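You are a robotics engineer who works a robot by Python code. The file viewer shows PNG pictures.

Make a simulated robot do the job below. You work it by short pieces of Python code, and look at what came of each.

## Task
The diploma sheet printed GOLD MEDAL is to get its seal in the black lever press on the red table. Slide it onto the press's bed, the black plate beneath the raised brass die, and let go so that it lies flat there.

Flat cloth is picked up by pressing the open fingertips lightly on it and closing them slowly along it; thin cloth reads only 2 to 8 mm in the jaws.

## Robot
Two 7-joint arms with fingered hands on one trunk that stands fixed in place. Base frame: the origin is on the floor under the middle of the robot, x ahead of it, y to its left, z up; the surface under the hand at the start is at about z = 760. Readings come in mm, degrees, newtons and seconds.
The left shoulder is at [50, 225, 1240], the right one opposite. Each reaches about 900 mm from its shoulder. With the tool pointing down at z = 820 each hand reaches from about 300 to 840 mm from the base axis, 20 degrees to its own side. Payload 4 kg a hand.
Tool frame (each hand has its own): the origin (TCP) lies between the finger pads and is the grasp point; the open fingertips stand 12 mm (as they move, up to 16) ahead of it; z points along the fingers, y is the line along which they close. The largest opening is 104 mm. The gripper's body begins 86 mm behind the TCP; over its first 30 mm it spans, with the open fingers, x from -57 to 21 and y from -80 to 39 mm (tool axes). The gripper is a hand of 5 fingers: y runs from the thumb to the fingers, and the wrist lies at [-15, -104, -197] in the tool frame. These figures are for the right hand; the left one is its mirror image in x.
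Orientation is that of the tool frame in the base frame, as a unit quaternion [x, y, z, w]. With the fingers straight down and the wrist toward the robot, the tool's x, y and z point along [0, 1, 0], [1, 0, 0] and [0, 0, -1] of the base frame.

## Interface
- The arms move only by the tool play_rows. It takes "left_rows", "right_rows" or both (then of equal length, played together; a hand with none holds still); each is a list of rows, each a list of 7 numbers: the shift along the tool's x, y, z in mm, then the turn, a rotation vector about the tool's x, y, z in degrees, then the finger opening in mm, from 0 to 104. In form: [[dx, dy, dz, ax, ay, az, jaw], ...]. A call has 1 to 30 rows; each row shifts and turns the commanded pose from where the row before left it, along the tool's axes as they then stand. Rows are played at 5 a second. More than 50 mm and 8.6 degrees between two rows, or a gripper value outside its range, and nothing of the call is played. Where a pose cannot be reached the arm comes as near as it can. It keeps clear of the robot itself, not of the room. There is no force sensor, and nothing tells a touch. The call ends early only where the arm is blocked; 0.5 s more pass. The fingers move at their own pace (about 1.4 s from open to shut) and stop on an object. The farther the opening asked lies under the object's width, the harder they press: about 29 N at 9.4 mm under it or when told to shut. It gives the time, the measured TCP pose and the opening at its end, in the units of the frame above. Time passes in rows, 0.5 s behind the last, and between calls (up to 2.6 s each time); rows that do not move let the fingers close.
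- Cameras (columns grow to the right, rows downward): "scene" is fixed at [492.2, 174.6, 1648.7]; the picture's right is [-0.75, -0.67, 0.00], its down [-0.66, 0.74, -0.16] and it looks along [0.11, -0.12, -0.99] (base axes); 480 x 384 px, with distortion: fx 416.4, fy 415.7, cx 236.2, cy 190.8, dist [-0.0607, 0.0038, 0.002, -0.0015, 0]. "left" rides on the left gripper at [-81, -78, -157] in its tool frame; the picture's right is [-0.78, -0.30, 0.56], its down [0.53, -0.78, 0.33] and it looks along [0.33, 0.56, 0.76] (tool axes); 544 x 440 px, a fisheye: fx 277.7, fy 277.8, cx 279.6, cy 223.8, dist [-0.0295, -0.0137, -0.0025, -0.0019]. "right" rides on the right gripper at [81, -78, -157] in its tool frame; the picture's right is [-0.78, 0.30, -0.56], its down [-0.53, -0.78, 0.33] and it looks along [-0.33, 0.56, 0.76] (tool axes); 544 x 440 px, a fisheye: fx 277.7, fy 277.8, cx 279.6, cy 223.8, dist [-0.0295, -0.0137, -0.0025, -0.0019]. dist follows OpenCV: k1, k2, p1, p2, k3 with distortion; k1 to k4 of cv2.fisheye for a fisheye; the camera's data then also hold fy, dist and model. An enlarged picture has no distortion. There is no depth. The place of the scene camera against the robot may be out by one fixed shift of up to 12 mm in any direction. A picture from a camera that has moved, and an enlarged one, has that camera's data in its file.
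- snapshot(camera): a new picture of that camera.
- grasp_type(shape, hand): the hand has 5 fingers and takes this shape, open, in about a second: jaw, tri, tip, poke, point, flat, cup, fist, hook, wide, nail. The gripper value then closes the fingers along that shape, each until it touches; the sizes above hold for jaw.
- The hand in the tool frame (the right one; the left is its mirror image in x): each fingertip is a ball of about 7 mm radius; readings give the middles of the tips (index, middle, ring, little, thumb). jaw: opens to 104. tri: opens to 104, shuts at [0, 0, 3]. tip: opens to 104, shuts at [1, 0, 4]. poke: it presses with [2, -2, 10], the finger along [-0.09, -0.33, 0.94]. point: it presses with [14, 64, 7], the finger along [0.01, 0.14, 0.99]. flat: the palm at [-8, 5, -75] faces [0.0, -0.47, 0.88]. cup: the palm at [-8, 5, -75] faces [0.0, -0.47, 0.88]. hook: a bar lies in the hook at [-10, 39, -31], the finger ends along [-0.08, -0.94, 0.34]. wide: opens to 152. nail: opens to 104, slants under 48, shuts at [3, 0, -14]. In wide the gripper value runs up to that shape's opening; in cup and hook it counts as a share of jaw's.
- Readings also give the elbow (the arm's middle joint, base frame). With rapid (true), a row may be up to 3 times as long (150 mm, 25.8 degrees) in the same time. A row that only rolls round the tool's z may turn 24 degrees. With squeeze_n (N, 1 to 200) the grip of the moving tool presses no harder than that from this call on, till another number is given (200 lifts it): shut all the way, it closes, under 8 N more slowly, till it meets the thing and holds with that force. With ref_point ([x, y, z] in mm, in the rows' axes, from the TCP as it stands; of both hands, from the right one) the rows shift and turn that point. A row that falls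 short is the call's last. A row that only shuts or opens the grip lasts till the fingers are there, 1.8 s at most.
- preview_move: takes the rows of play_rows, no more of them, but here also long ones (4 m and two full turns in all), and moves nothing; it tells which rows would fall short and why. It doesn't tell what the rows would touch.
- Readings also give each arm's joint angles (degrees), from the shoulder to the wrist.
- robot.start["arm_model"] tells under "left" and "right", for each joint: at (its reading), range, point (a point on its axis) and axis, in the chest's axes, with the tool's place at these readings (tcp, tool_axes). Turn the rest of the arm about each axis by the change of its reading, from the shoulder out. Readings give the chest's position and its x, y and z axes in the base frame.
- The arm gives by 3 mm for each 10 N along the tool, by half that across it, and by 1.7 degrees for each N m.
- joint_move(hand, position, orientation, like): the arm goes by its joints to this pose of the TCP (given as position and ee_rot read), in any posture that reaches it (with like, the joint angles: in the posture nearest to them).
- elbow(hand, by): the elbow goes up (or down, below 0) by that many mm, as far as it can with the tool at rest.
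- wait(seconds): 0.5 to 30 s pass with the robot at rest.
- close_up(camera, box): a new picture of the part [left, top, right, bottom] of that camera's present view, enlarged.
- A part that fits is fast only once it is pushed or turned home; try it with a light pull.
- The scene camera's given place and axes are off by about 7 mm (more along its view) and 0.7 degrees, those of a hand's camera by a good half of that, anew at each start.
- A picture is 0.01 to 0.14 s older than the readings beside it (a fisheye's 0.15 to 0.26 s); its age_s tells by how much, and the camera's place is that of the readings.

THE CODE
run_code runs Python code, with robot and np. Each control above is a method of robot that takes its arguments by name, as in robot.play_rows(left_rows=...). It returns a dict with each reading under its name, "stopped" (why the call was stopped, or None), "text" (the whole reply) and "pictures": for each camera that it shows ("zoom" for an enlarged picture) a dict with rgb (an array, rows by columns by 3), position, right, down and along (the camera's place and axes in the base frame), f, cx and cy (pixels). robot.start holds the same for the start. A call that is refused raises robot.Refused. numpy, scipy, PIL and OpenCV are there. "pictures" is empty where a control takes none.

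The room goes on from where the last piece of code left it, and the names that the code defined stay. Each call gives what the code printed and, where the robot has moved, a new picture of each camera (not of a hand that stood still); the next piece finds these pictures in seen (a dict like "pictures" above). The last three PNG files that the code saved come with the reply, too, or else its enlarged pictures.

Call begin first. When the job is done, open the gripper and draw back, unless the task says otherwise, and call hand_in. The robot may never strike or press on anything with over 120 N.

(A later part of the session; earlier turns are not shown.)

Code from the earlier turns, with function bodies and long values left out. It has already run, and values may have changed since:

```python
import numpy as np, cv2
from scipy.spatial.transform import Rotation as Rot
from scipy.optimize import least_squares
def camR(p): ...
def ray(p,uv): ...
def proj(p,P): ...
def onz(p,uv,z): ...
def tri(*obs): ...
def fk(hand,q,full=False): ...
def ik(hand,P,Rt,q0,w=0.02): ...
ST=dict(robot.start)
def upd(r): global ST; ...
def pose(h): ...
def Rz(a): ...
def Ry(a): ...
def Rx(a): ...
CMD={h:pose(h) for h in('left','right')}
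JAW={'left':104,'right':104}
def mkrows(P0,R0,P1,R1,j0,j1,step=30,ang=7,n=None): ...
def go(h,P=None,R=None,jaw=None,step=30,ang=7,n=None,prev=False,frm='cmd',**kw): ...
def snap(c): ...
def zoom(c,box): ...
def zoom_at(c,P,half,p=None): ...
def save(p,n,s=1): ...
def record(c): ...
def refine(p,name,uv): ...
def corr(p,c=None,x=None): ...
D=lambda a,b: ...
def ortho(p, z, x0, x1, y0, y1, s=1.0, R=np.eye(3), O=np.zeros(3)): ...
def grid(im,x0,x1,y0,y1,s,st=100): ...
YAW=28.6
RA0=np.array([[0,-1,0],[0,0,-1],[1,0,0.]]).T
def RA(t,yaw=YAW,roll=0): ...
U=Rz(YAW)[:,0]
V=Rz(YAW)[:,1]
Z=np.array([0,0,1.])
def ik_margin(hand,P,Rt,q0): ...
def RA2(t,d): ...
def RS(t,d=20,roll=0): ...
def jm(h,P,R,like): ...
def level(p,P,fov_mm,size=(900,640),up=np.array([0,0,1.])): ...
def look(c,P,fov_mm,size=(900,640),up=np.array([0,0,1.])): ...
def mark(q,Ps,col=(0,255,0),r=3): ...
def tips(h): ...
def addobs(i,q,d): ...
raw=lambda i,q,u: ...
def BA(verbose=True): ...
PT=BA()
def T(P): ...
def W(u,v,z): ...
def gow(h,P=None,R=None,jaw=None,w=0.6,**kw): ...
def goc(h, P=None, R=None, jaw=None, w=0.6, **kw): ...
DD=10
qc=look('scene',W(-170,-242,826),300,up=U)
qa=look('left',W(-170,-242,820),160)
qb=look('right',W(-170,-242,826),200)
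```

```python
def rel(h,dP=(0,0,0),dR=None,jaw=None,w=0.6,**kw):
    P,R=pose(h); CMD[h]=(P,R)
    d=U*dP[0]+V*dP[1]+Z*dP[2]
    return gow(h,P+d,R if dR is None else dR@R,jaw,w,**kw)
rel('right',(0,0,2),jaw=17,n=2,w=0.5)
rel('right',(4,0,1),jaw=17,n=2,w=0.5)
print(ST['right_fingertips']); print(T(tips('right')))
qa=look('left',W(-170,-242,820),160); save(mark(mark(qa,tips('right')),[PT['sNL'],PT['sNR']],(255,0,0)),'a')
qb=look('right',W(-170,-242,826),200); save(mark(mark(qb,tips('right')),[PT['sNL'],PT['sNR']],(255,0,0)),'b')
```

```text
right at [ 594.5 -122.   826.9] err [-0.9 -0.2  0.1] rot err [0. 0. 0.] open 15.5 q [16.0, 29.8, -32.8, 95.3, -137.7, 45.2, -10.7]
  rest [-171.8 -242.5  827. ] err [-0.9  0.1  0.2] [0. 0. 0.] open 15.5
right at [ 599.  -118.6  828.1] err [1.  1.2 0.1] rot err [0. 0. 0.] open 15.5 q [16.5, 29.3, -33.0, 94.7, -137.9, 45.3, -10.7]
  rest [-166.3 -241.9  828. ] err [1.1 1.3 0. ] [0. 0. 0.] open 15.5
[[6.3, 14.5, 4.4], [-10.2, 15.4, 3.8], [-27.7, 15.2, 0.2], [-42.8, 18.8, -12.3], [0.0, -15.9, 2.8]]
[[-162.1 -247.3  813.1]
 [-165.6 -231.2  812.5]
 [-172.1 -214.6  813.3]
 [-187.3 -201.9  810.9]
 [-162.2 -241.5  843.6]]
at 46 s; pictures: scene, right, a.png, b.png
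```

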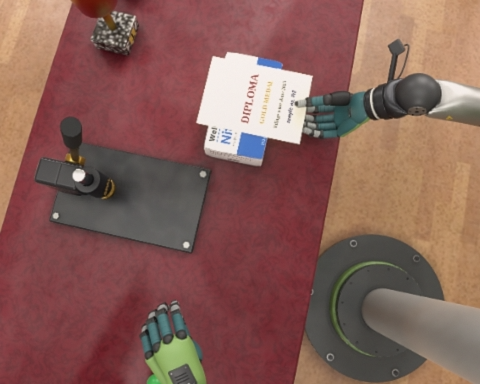

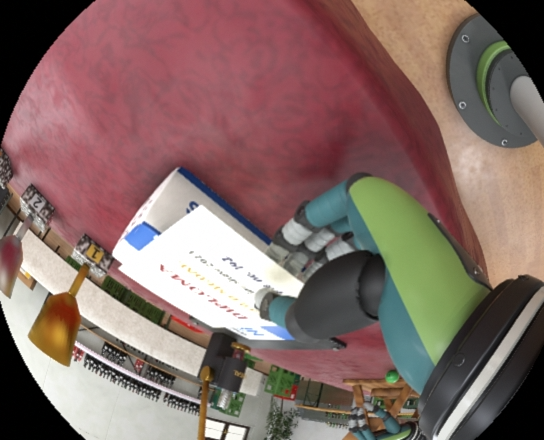

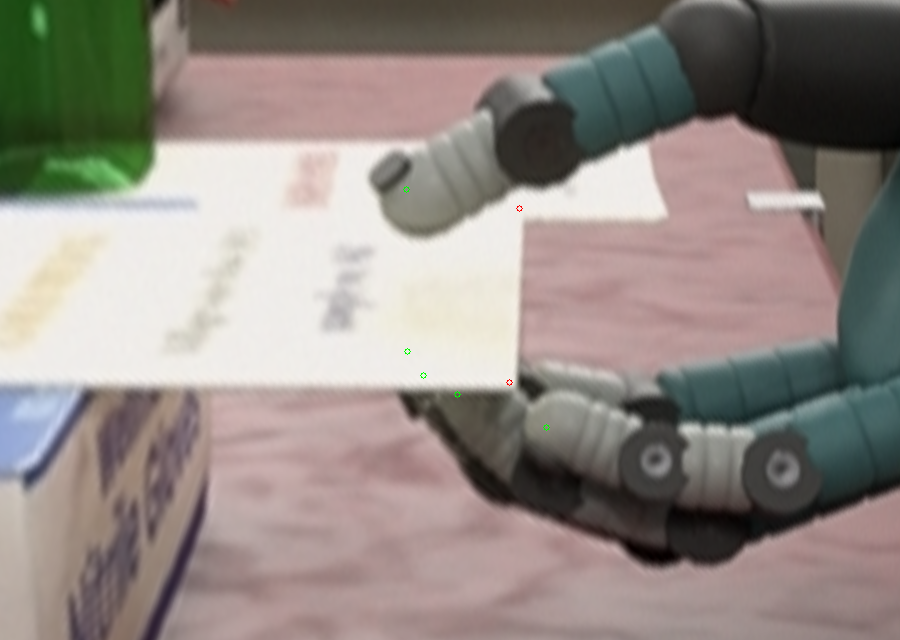

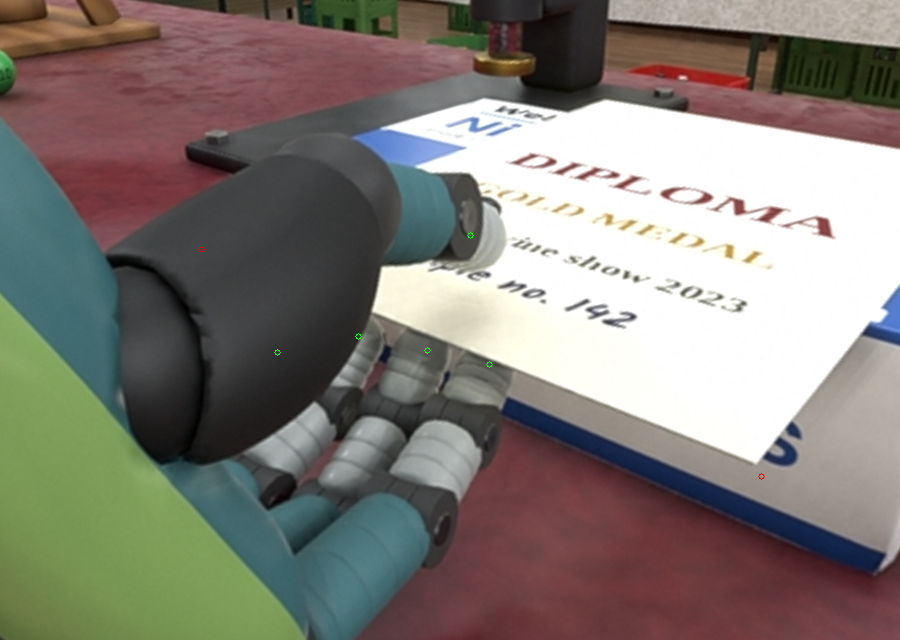

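```python
r=upd(robot.play_rows(right_rows=[[0,0,0,0,0,0,0]]*3,squeeze_n=12)); JAW['right']=0
upd(robot.wait(seconds=0.6)); print(ST['right_opening'],ST['right_fingertips']); print(T(tips('right')),T(pose('right')[0]))
qa=look('left',W(-80,-242,820),330); save(mark(mark(qa,tips('right')),[PT[k] for k in('sNL','sNR','sFL','sFR')],(255,0,0)),'a')
qb=look('left',W(-170,-242,820),160); save(mark(mark(qb,tips('right')),[PT['sNL'],PT['sNR']],(255,0,0)),'b')
```

```text
0.0 [[7.3, 3.3, 4.1], [-11.3, 3.8, 3.3], [-27.8, 2.6, 0.5], [-42.7, 2.6, -12.5], [1.1, -7.1, 2.7]]
[[-161.3 -248.4  824.7]
 [-165.3 -230.2  824.5]
 [-170.9 -214.5  826.2]
 [-186.2 -202.1  827.4]
 [-162.8 -242.5  835.2]] [-166.3 -241.9  828.4]
at 48 s; pictures: scene, right, a.png, b.png
```

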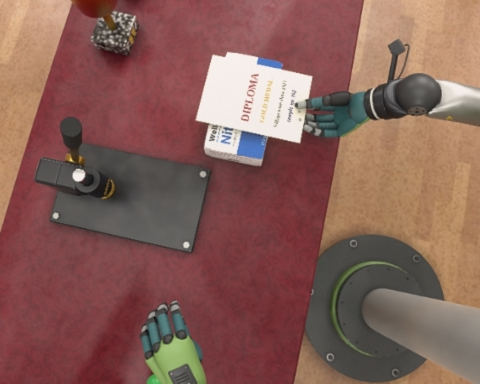

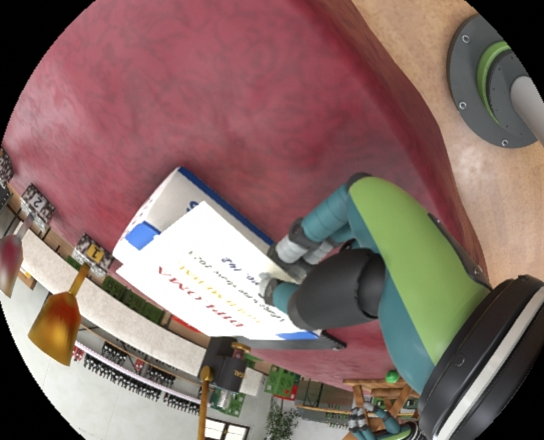

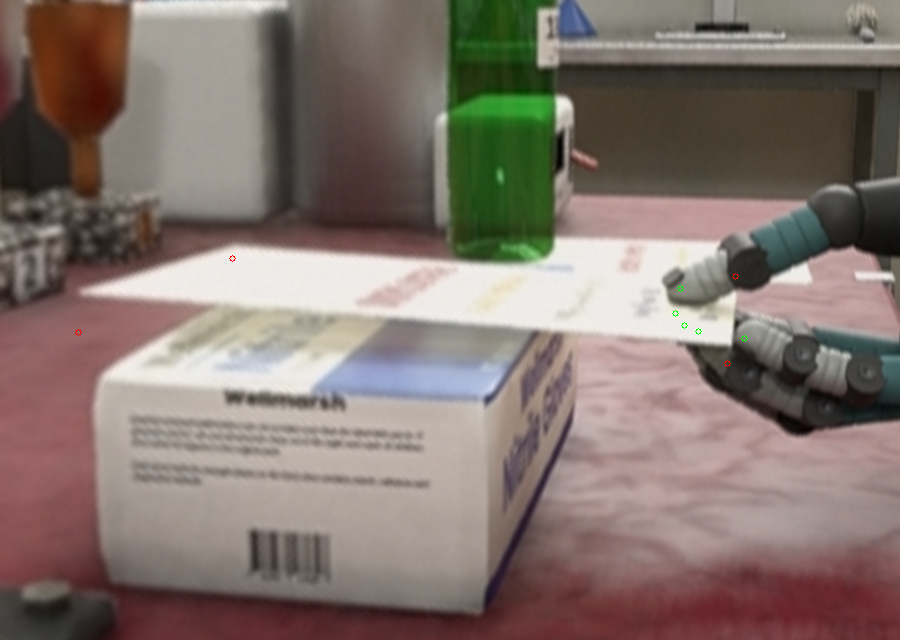

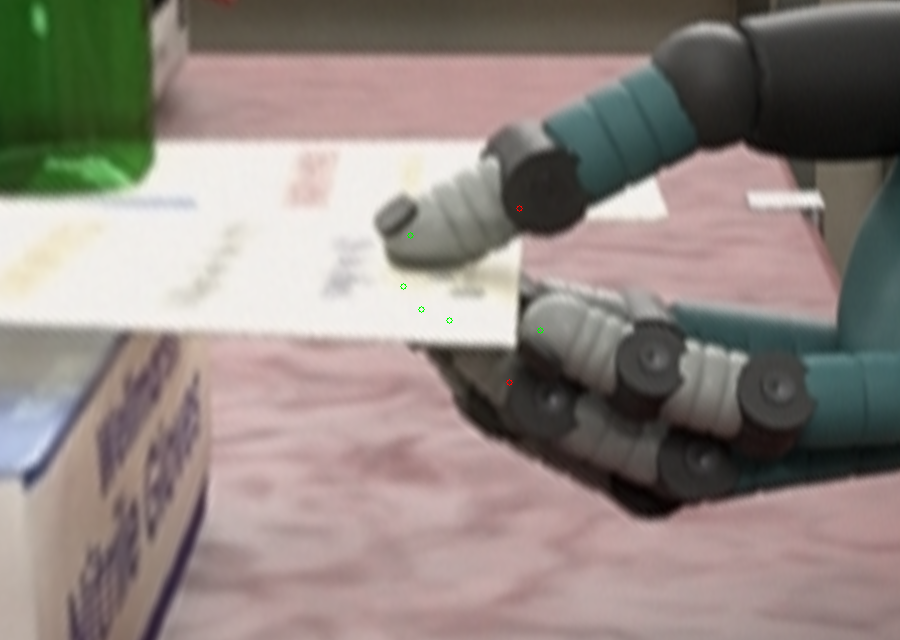

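```python
rel('right',(0,0,45),step=8)
SL,SW=211.,149.
CORN=np.array([[0,SW/2,0],[0,-SW/2,0],[SL,-SW/2,0],[SL,SW/2,0.]]) # NL NR FR FL
def sheet_pts(x,pts=CORN):
    R=Rz(YAW+x[3])@Ry(x[4])@Rx(x[5]); return W(*x[:3])+pts@R.T
from scipy.ndimage import map_coordinates
def fit_sheet(x,views,iters=((14,4),(7,2),(4,1)),prior=(30,30,30,10,10,10)):
    x=np.array(x,float); x0=x.copy()
    for rng_mm,fs in iters:
        data=[]
        for q in views:
            g=cv2.GaussianBlur(q['rgb'].min(2).astype(np.float32),(0,0),1.0); H,Wd=g.shape
            C=sheet_pts(x); uv=proj(q,C); cen=uv.mean(0); pxmm=q['f']/np.linalg.norm(C.mean(0)-q['position'])
            for e in range(4):
                a_,b_=uv[e],uv[(e+1)%4]; t=(b_-a_)/np.linalg.norm(b_-a_); n=np.array([-t[1],t[0]])
                if n@(a_-cen)<0: n=-n
                for s in np.linspace(0.04,0.96,22):
                    p=a_+(b_-a_)*s; ks=np.arange(-rng_mm*pxmm,rng_mm*pxmm,0.5); pp=p+ks[:,None]*n
                    if pp.min()<2 or pp[:,0].max()>Wd-3 or pp[:,1].max()>H-3: continue
                    v=map_coordinates(g,[pp[:,1],pp[:,0]],order=1); k=max(2,int(pxmm*2.0))
                    if len(v)<2*k+3: continue
                    dv=v[:-2*k]-v[2*k:]; dv[v[:-2*k]<150]=0; j=dv.argmax()
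                    if dv[j]<55: continue
                    gr=np.maximum(0,v[j:j+2*k]-v[j+1:j+2*k+1]); jj=j+0.5+(gr*np.arange(2*k)).sum()/gr.sum()
                    data.append((q,e,p+(ks[0]+0.5*jj)*n,pxmm))
        def f(y):
            C=sheet_pts(y); UV={id(q):proj(q,C) for q in views}; r=[]
            for q,e,p,pxmm in data:
                uv=UV[id(q)]; a_,b_=uv[e],uv[(e+1)%4]; t=(b_-a_)/np.linalg.norm(b_-a_); r.append((t[0]*(p-a_)[1]-t[1]*(p-a_)[0])/pxmm)
            return np.r_[r,(y-x0)/np.array(prior)]
        s=least_squares(f,x,loss='cauchy',f_scale=fs); x=s.x
    print('sheet near-mid u,v,z, yaw,pitch(nose down),roll',x,'n',len(data),'med',np.median(np.abs(s.fun)).round(2)); print(T(sheet_pts(x)).tolist().__repr__() if 0 else T(sheet_pts(x)))
    return x
def draw(q,x):
    im=q['rgb'].copy(); uv=proj(q,sheet_pts(x))
    for u in uv: cv2.drawMarker(im,(int(round(u[0])),int(round(u[1]))),(0,255,0),cv2.MARKER_CROSS,12,1)
    for u in proj(q,tips('right')): cv2.circle(im,(int(round(u[0])),int(round(u[1]))),3,(255,0,0),1)
    return im
def check(x,fit=True,cams=('left','scene','right'),**kw):
    c=sheet_pts(x).mean(0); vs=[look(k,c,{'left':330,'scene':460,'right':420}[k],up=U if k=='scene' else Z) for k in cams]
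    if fit: x=fit_sheet(x,vs,**kw)
    for q,n in zip(vs,'abc'): save(draw(q,x),n)
    return x,vs
XS,vs=check([-181.5,-242,875,0,-2,0])
```

```text
right at [ 597.3 -120.1  872. ] err [-1.8 -1.6 -1.4] rot err [ 0.   0.1 -0.1] open 0.0 q [18.0, 30.9, -31.4, 101.0, -138.2, 51.5, -6.8]
  rest [-168.7 -242.3  871.9] err [-1.9 -1.5 -1.5] [ 0.1 -0.  -0.2] open 0.0
sheet near-mid u,v,z, yaw,pitch(nose down),roll [-181.9 -241.3  877.1    2.2    3.8    7.4] n 141 med 0.32
[[-184.1 -167.5  886.7]
 [-179.6 -315.2  867.5]
 [  30.7 -307.   853.6]
 [  26.2 -159.3  872.8]]
at 50 s; pictures: scene, right, a.png, b.png, c.png
```

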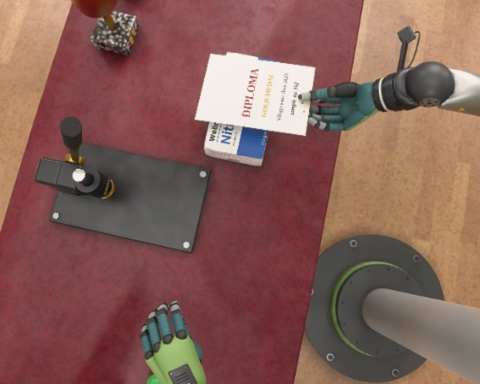

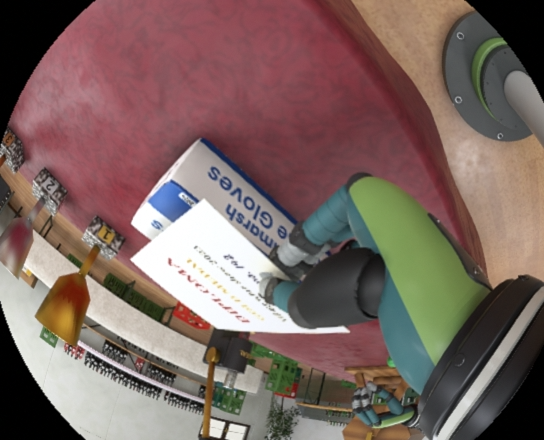

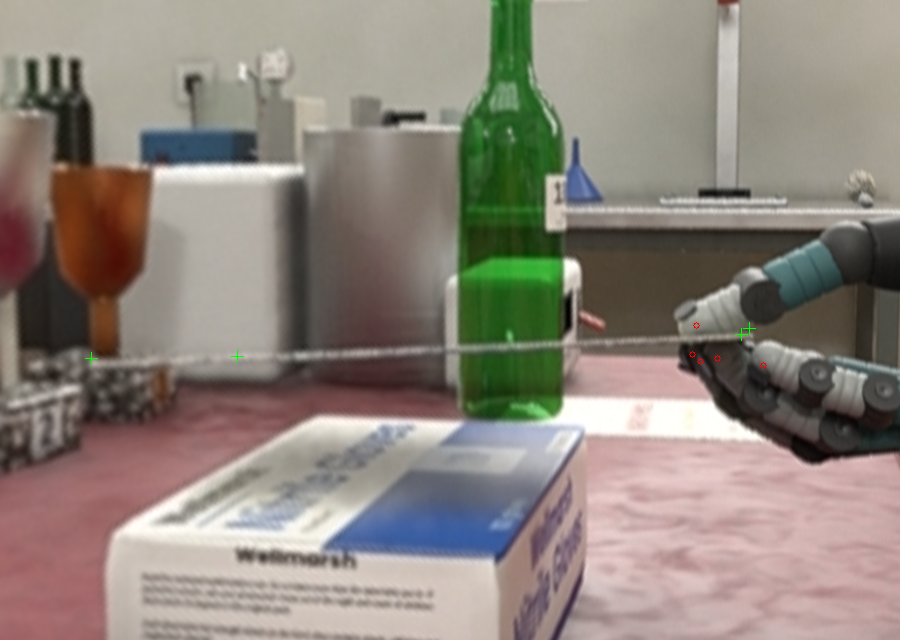

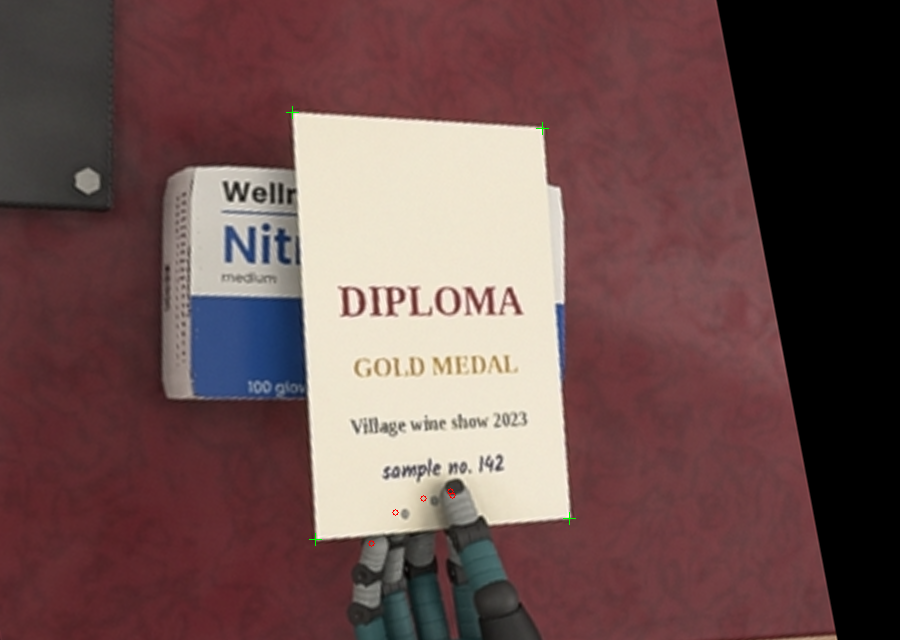

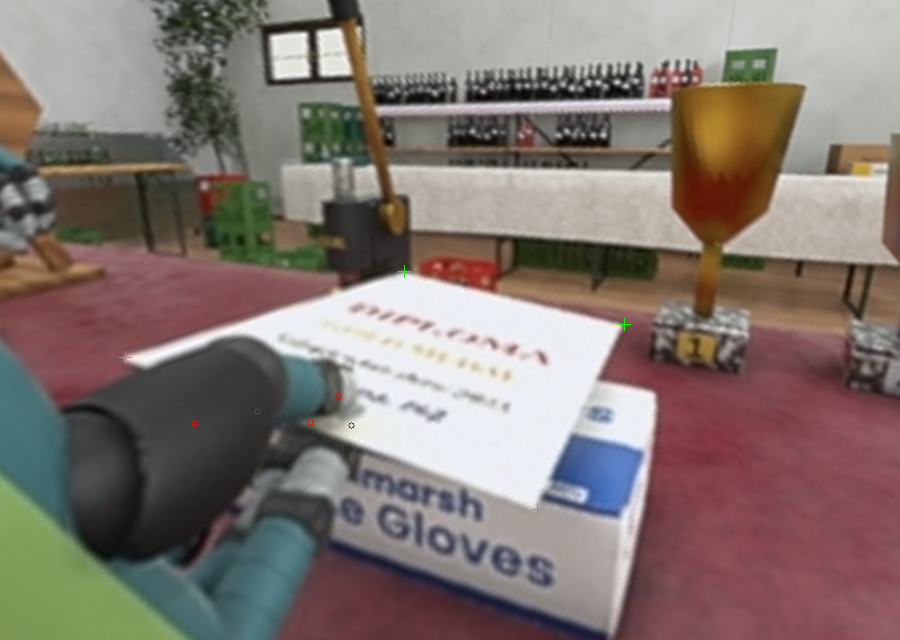

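```python
def sheet_in_tool(x):
    P,R=pose('right'); Rs=Rz(YAW+x[3])@Ry(x[4])@Rx(x[5]); return R.T@(W(*x[:3])-P),R.T@Rs
def predict(G):
    P,R=pose('right'); p=P+R@G[0]; e=Rot.from_matrix(Rz(-YAW)@R@G[1]).as_euler('ZYX',degrees=True); return np.r_[T(p),e]
def tool_for(x,G):
    Rs=Rz(YAW+x[3])@Ry(x[4])@Rx(x[5]); R=Rs@G[1].T; return W(*x[:3])-R@G[0],R
G=sheet_in_tool(XS); print(G[0],Rot.from_matrix(RA0@G[1]).as_euler('ZYX',degrees=True))
P1,R1=tool_for([-180,0,875,0,3,0],G)
CMD['right']=pose('right'); go('right',P1,R1,prev=True)
goc('right',P1,R1,step=18,w=0.5)
print(ST['right_fingertips'],ST['right_elbow'])
XS,vs=check(predict(G)); G=sheet_in_tool(XS); print(G[0],Rot.from_matrix(RA0@G[1]).as_euler('ZYX',degrees=True))
```

```text
[ -3.3  -4.1 -13.2] [-7.7 -0.9  7.2]
right hand would fall short: row 5, 6, 7, 8, 9 (row 5: joint 5 at its end (1 is at the shoulder); short by 8.0 mm and 0.0 degrees; another posture of the arm reaches the last pose)
right fingertips at the last pose, as now bent (base frame): [[491.0, 90.0, 868.0], [482.0, 101.0, 867.0], [469.0, 114.0, 867.0], [450.0, 119.0, 866.0], [488.0, 95.0, 878.0]]
right at [537.   -5.4 872.8] err [ 53.1 -97.3   2.6] rot err [3.  2.7 1.1] open 0.0 q [24.3, 28.0, -54.4, 109.3, -163.6, 55.4, 23.3]
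time_s: 52.5
left_position: [519.6, 331.6, 880.6]
left_ee_rot: [0.779, 0.496, 0.207, 0.323]
left_opening: 4.9
left_shape: jaw
left_fingertips: [[-5.3, 9.1, 4.6], [11.1, 10.4, 3.3], [27.6, 10.4, -0.5], [42.2, 11.4, -11.4], [0.1, -9.6, 3.2]]
left_joint angles: [-13.7, 36.3, 6.6, 102.1, 107.1, -24.3, -72.0]
left_elbow: [6.0, 435.2, 964.6]
right_position: [537.0, -5.4, 872.8]
right_ee_rot: [0.67, -0.311, 0.312, -0.598]
right_opening: 0.0
right_shape: jaw
right_fingertips: [[5.0, 3.5, 4.4], [-10.0, 4.1, 3.7], [-27.7, 1.4, 0.0], [-42.7, 2.6, -12.5], [1.1, -7.1, 2.7]]
right_joint angles: [24.3, 28.0, -54.4, 109.3, -163.6, 55.4, 23.3]
right_elbow: [192.2, -376.9, 958.0]
right hand out of reach, approached as far as the arm can: row 8 (row 8: joint 5 at its end (1 is at the shoulder); short by 9.0 mm and 0.0 degrees)
right joints allow a turn about the tool's z of: [220.0, 0.0]
chest position: [0.7, 0.0, 1239.0]
chest axes: [[1.0, 0.0, -0.0001], [0.0, 1.0, 0.0001], [0.0001, -0.0001, 1.0]]
  rest [-166.7 -112.9  872.8] err [0. 0. 0.] [-0.  -0.1  0.1] open 0.0
[[5.0, 3.5, 4.4], [-10.0, 4.1, 3.7], [-27.2, 1.1, 1.0], [-42.7, 2.6, -12.5], [1.1, -7.1, 2.7]] [192.2, -376.9, 958.0]
sheet near-mid u,v,z, yaw,pitch(nose down),roll [-180.4 -111.4  878.6    0.7    3.8    3.8] n 213 med 0.59
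[[-181.   -37.   883.6]
 [-179.9 -185.7  873.7]
 [  30.6 -183.1  859.6]
 [  29.5  -34.4  869.5]]
[ -3.5  -4.8 -13.8] [-8.3 -0.9  7.2]
at 53 s; pictures: scene, right, a.png, b.png, c.png
```

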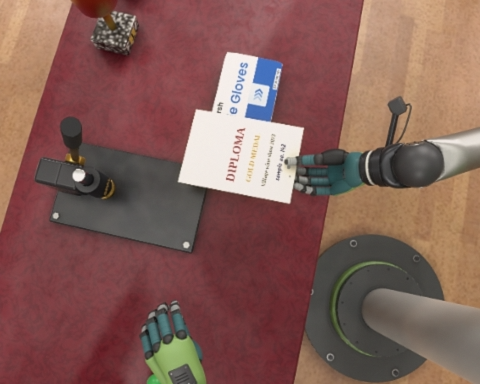

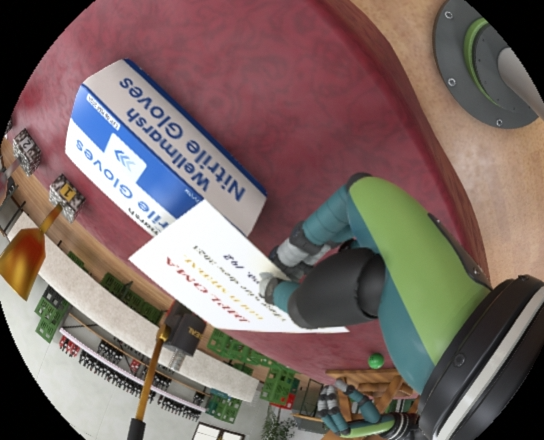

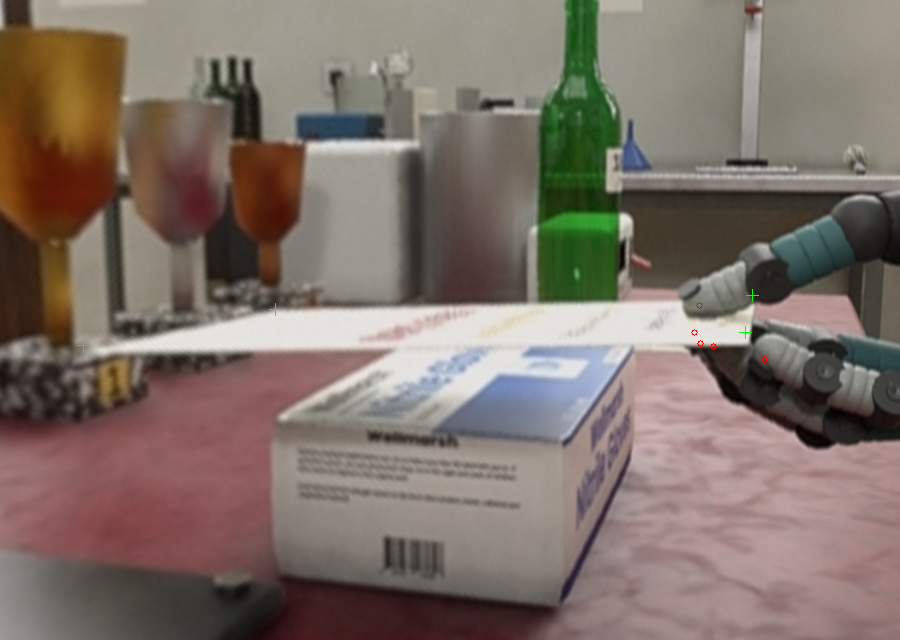

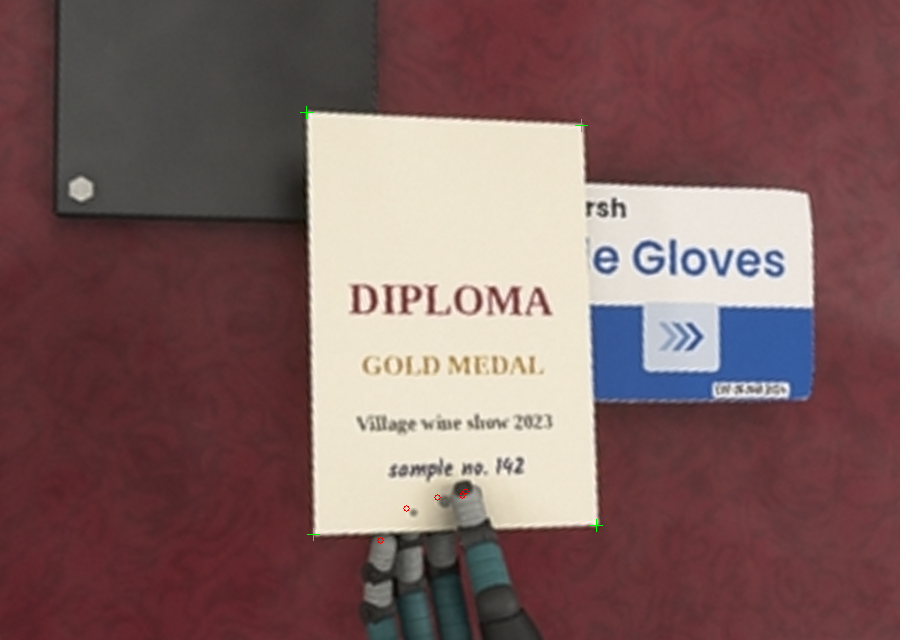

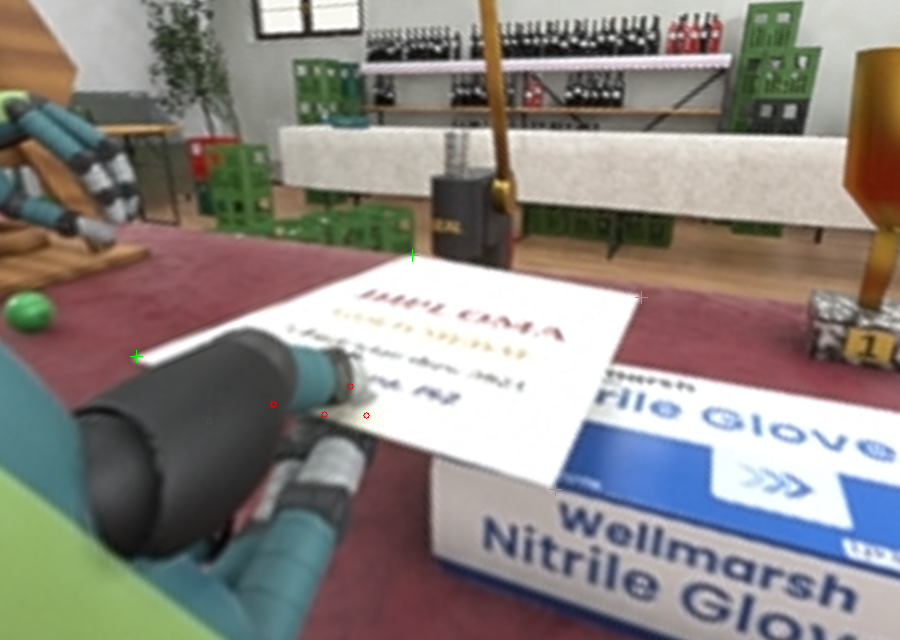

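```python
qn=np.array(ST['right_joint angles'])
for x in([-180,-111,878,0,4,4],[-180,-111,878,12,8,4],[-140,-60,878,12,8,4],[-100,0,860,10,12,2],[-100,0,860,0,12,0],[-70,0,835,0,14,0],[-40,0,825,0,12,0],[0,0,820,0,12,0],[28,0,820,0,12,0]):
    P,R=tool_for(x,G); q,e,m=ik_margin('right',P,R,qn); print(x,f'e{e:.0f} m{m:.0f}',np.round(q).astype(int).tolist(),'elbow',fk('right',q,True)[2][3])
print(ST['right_elbow'])
def path_rows(xs,G,step=18,ang=4):
    P0,R0=pose('right'); rows=[]
    for x in xs:
        P,R=tool_for(x,G); rows+=mkrows(P0,R0,P,R,JAW['right'],JAW['right'],step,ang); P0,R0=P,R
    return rows
for xs in([[-150,-70,878,12,8,4],[-100,0,865,8,12,2],[-70,0,835,0,14,0],[-40,0,825,0,12,0],[28,0,820,0,12,0]],):
    rows=path_rows(xs,G,30,7); print(len(rows)); print(robot.preview_move(right_rows=rows)['text'])
```

```text
[-180, -111, 878, 0, 4, 4] e3 m1 [25, 28, -56, 109, -163, 56, 25] elbow [ 196.5 -377.2  958.9]
[-180, -111, 878, 12, 8, 4] e0 m18 [35, 34, -63, 107, -146, 51, 15] elbow [ 231.5 -406.3  999.7]
[-140, -60, 878, 12, 8, 4] e0 m15 [46, 27, -76, 101, -149, 50, 27] elbow [ 286.2 -364.8 1020.3]
[-100, 0, 860, 10, 12, 2] e0 m17 [67, 13, -103, 90, -147, 46, 52] elbow [ 367.8 -285.3 1102.4]
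[-100, 0, 860, 0, 12, 0] e0 m8 [58, 11, -93, 90, -156, 59, 54] elbow [ 346.2 -271.1 1056.1]
[-70, 0, 835, 0, 14, 0] e0 m12 [59, 6, -94, 80, -152, 54, 51] elbow [ 350.2 -243.6 1057.8]
[-40, 0, 825, 0, 12, 0] e0 m12 [59, 3, -94, 71, -152, 49, 50] elbow [ 350.1 -220.5 1056.7]
[0, 0, 820, 0, 12, 0] e0 m18 [66, -5, -105, 58, -141, 40, 52] elbow [ 365.6 -177.2 1092.5]
[28, 0, 820, 0, 12, 0] e0 m14 [62, -9, -96, 47, -140, 39, 39] elbow [ 351.4 -150.7 1074.9]
[192.2, -376.9, 958.0]
12
every row is in reach
right fingertips at the last pose, as now bent (base frame): [[673.0, 187.0, 807.0], [663.0, 199.0, 806.0], [652.0, 211.0, 807.0], [632.0, 216.0, 808.0], [671.0, 193.0, 817.0]]
at 53 s; pictures: scene
```

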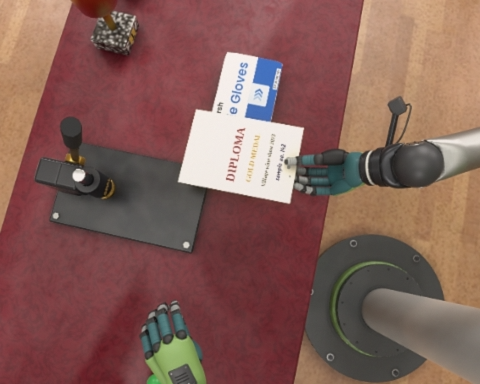

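```python
def play(h,rows,w=0.5,**kw):
    t=robot.preview_move(**{h+'_rows':rows})['text']
    if not t.startswith('every row'): print('NOT PLAYED:',t); return False
    r=upd(robot.play_rows(**{h+'_rows':rows},**kw)); JAW[h]=rows[-1][6]
    if r['stopped']: print('STOPPED',r['text'])
    if w: upd(robot.wait(seconds=w))
    print(h,T(pose(h)[0]),'open',ST[h+'_opening'],'q',ST[h+'_joint angles']); return True
ok=play('right',path_rows([[-150,-70,878,12,8,4],[-100,0,865,8,11,2],[-75,0,842,0,12,0]],G))
XS=predict(G); print(XS)
XS,vs=check(XS,fit=False)
x1=fit_sheet(XS,vs[:2])
```

```text
right [-61.7  -4.1 833.1] open 0.0 q [43.9, 6.2, -74.4, 81.7, -162.5, 59.9, 35.6]
[-74.5  -2.  840.7  -0.   12.1  -0.2]
sheet near-mid u,v,z, yaw,pitch(nose down),roll [-73.6  -2.1 836.7  -1.   13.8  -4.1] n 143 med 0.4
[[-73.5  72.2 831.5]
 [-73.6 -76.4 841.9]
 [131.3 -80.1 791.8]
 [131.4  68.5 781.3]]
at 56 s; pictures: scene, right, a.png, b.png, c.png
```

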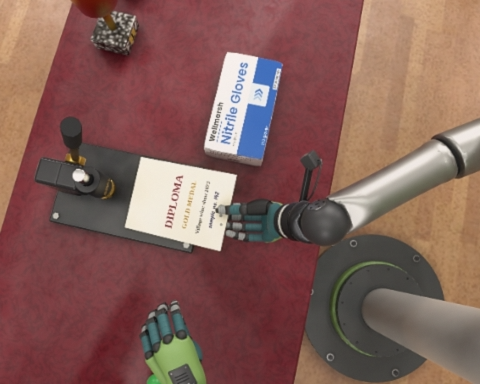

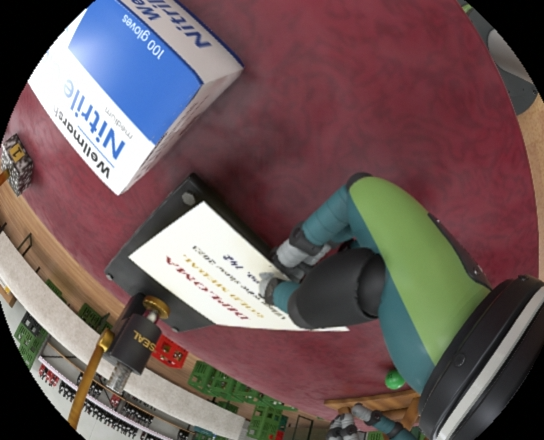

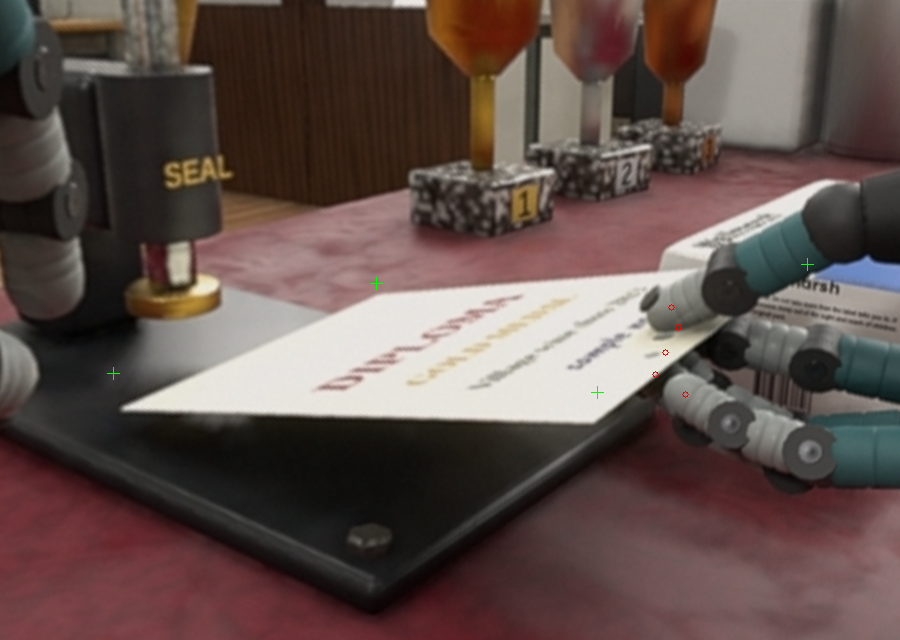

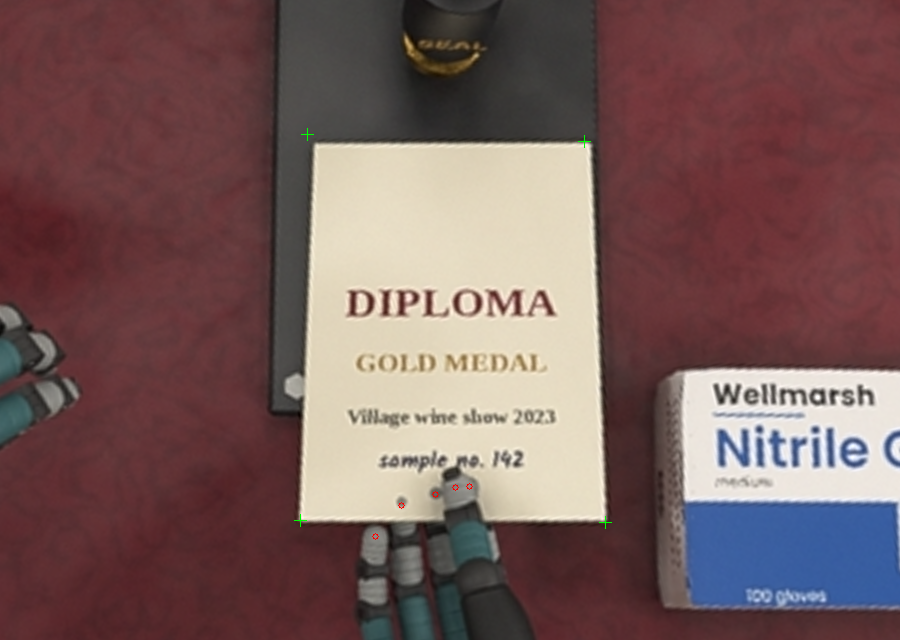

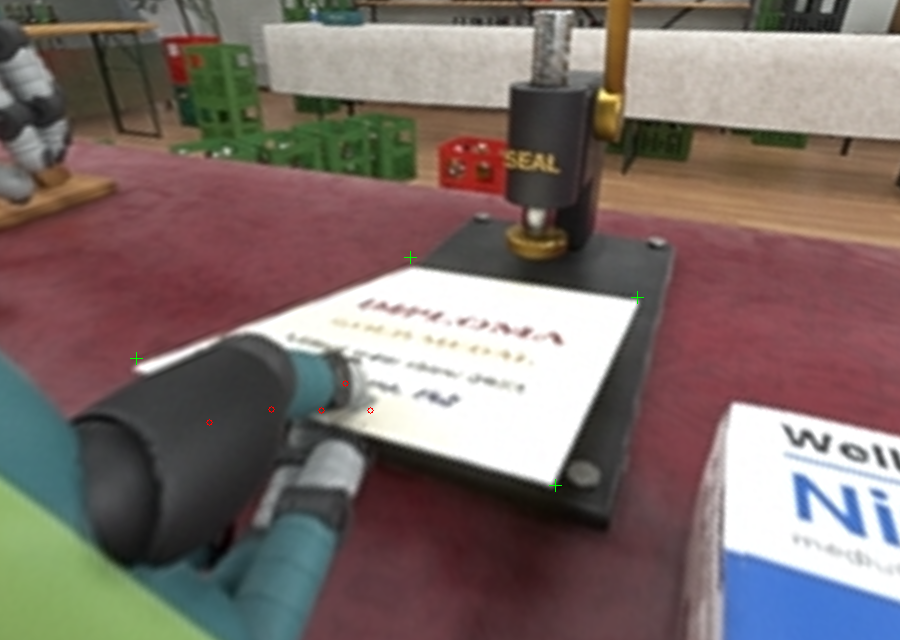

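```python
x2=fit_sheet(x1,vs)
XS=x1; G=sheet_in_tool(XS); print(G[0],Rot.from_matrix(RA0@G[1]).as_euler('ZYX',degrees=True))
ok=play('right',path_rows([[-60,0,832,0,13.5,0],[-48,0,825,0,13.5,0]],G,step=6,ang=2))
XS=predict(G); print(XS)
XS,vs=check(XS,fit=False); XS=fit_sheet(XS,vs[:2])
for q,n in zip(vs,'abc'): save(draw(q,XS),n)
print(T(tips('right')))
```

```text
sheet near-mid u,v,z, yaw,pitch(nose down),roll [-73.8  -1.6 836.6  -1.1  13.5  -4.1] n 198 med 0.52
[[-73.6  72.7 831.4]
 [-74.  -75.9 841.8]
 [131.1 -79.9 792.4]
 [131.5  68.7 782.1]]
[ -3.6  -1.1 -12. ] [-9.1  0.9  3.5]
right [-35.6  -1.2 821.4] open 0.0 q [47.2, 4.0, -77.1, 73.9, -157.5, 52.2, 37.1]
[-47.5   0.5 825.1  -0.2  13.4  -0.1]
sheet near-mid u,v,z, yaw,pitch(nose down),roll [-47.2   1.1 825.6   0.6  13.8  -0.6] n 143 med 0.29
[[-48.1  75.6 824.9]
 [-46.2 -73.4 826.3]
 [158.7 -71.2 775.9]
 [156.7  77.8 774.5]]
[[-31.7  -6.5 817.5]
 [-34.7   9.4 817.9]
 [-39.4  25.1 819.4]
 [-55.2  38.8 820.5]
 [-31.   -1.9 827.4]]
at 58 s; pictures: scene, right, a.png, b.png, c.png
```

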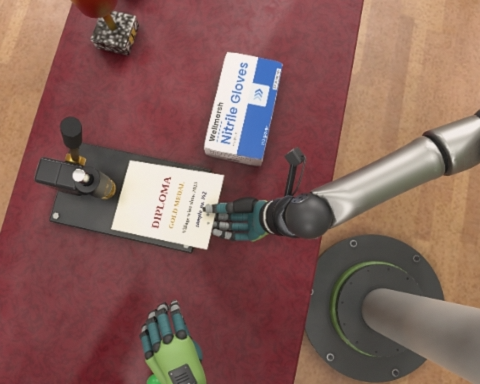

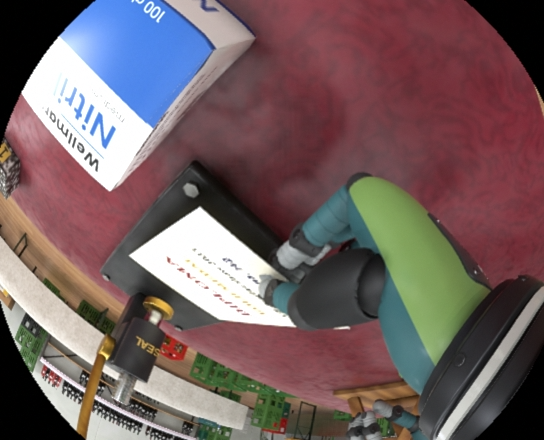

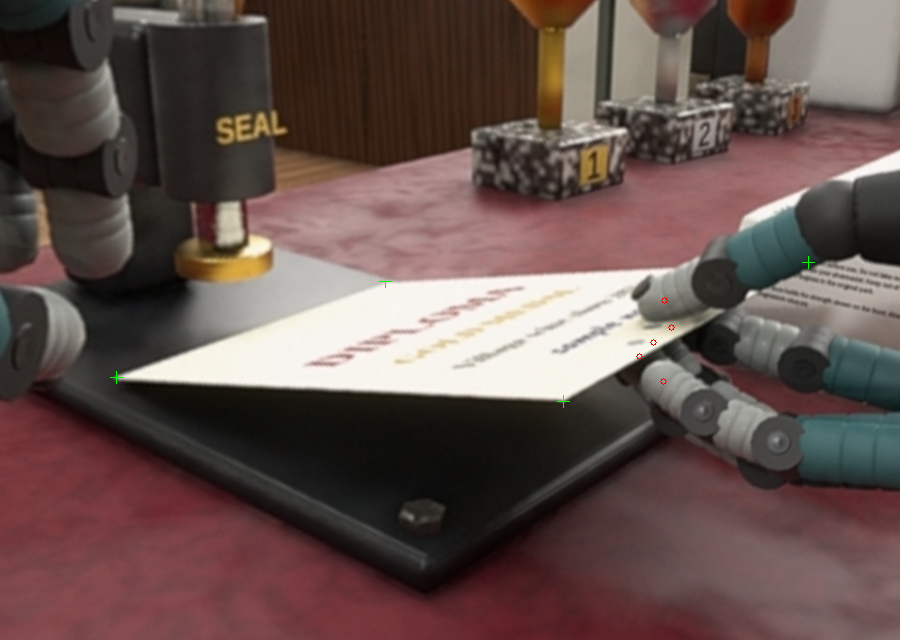

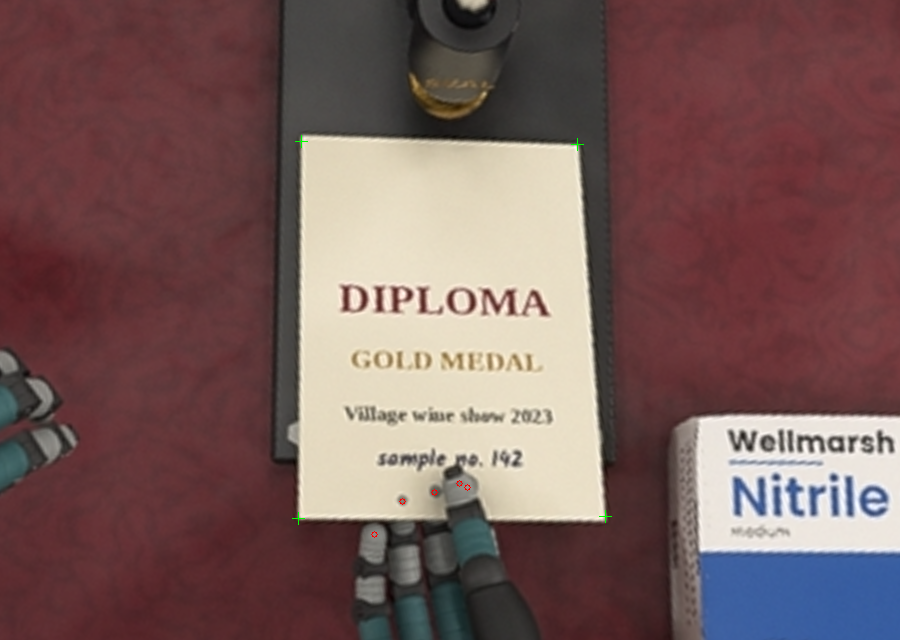

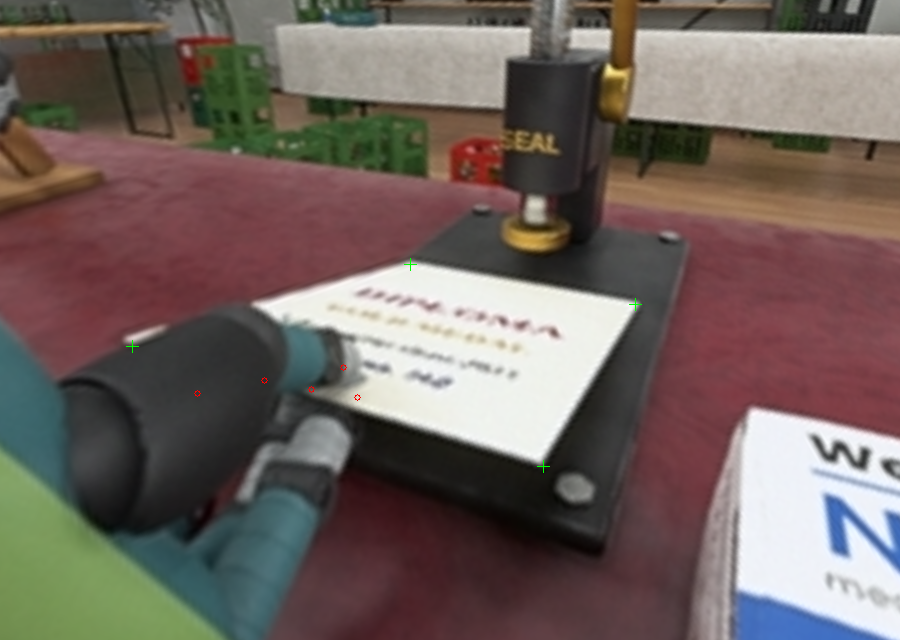

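```python
rel('right',(0,0,-3),n=2,w=0.5)
upd(robot.play_rows(right_rows=[[0,0,0,0,0,0,j] for j in (6,12,18,18)])); JAW['right']=18
upd(robot.wait(seconds=0.5)); print(ST['right_opening'],ST['right_fingertips']); print(T(tips('right')))
x=XS.copy(); x[2]-=14; x[4]=10.5; x[5]=0
XS,vs=check(x,fit=False); XS=fit_sheet(XS,vs[:2])
for q,n in zip(vs,'abc'): save(draw(q,XS),n)
print(Rot.from_matrix(Rz(-YAW)@pose('right')[1]@(Rz(DD)@RA0).T).as_euler('ZYX',degrees=True))
```

```text
right at [598.3 154.2 817.4] err [-0.3 -1.2 -1. ] rot err [0. 0. 0.] open 0.0 q [47.0, 3.9, -77.2, 73.4, -157.7, 51.8, 37.0]
  rest [-36.5  -2.1 817.3] err [-0.4 -1.2 -1.1] [0. 0. 0.] open 0.0
16.1 [[5.8, 16.5, 4.4], [-10.4, 15.4, 4.3], [-26.6, 17.0, 0.3], [-42.6, 18.2, -12.3], [-0.4, -16.9, 3.6]]
[[-34.9  -8.1 800.4]
 [-37.4   7.9 801.1]
 [-44.3  23.2 800. ]
 [-59.3  36.9 801.2]
 [-29.5  -0.1 833. ]]
sheet near-mid u,v,z, yaw,pitch(nose down),roll [-48.5   0.4 810.5   0.8  10.5  -0.2] n 159 med 0.34
[[-49.6  74.9 810.3]
 [-47.3 -74.1 810.8]
 [160.1 -71.1 772.3]
 [157.9  77.8 771.8]]
[-1.1 12.4 -3.8]
at 62 s; pictures: scene, right, a.png, b.png, c.png
```

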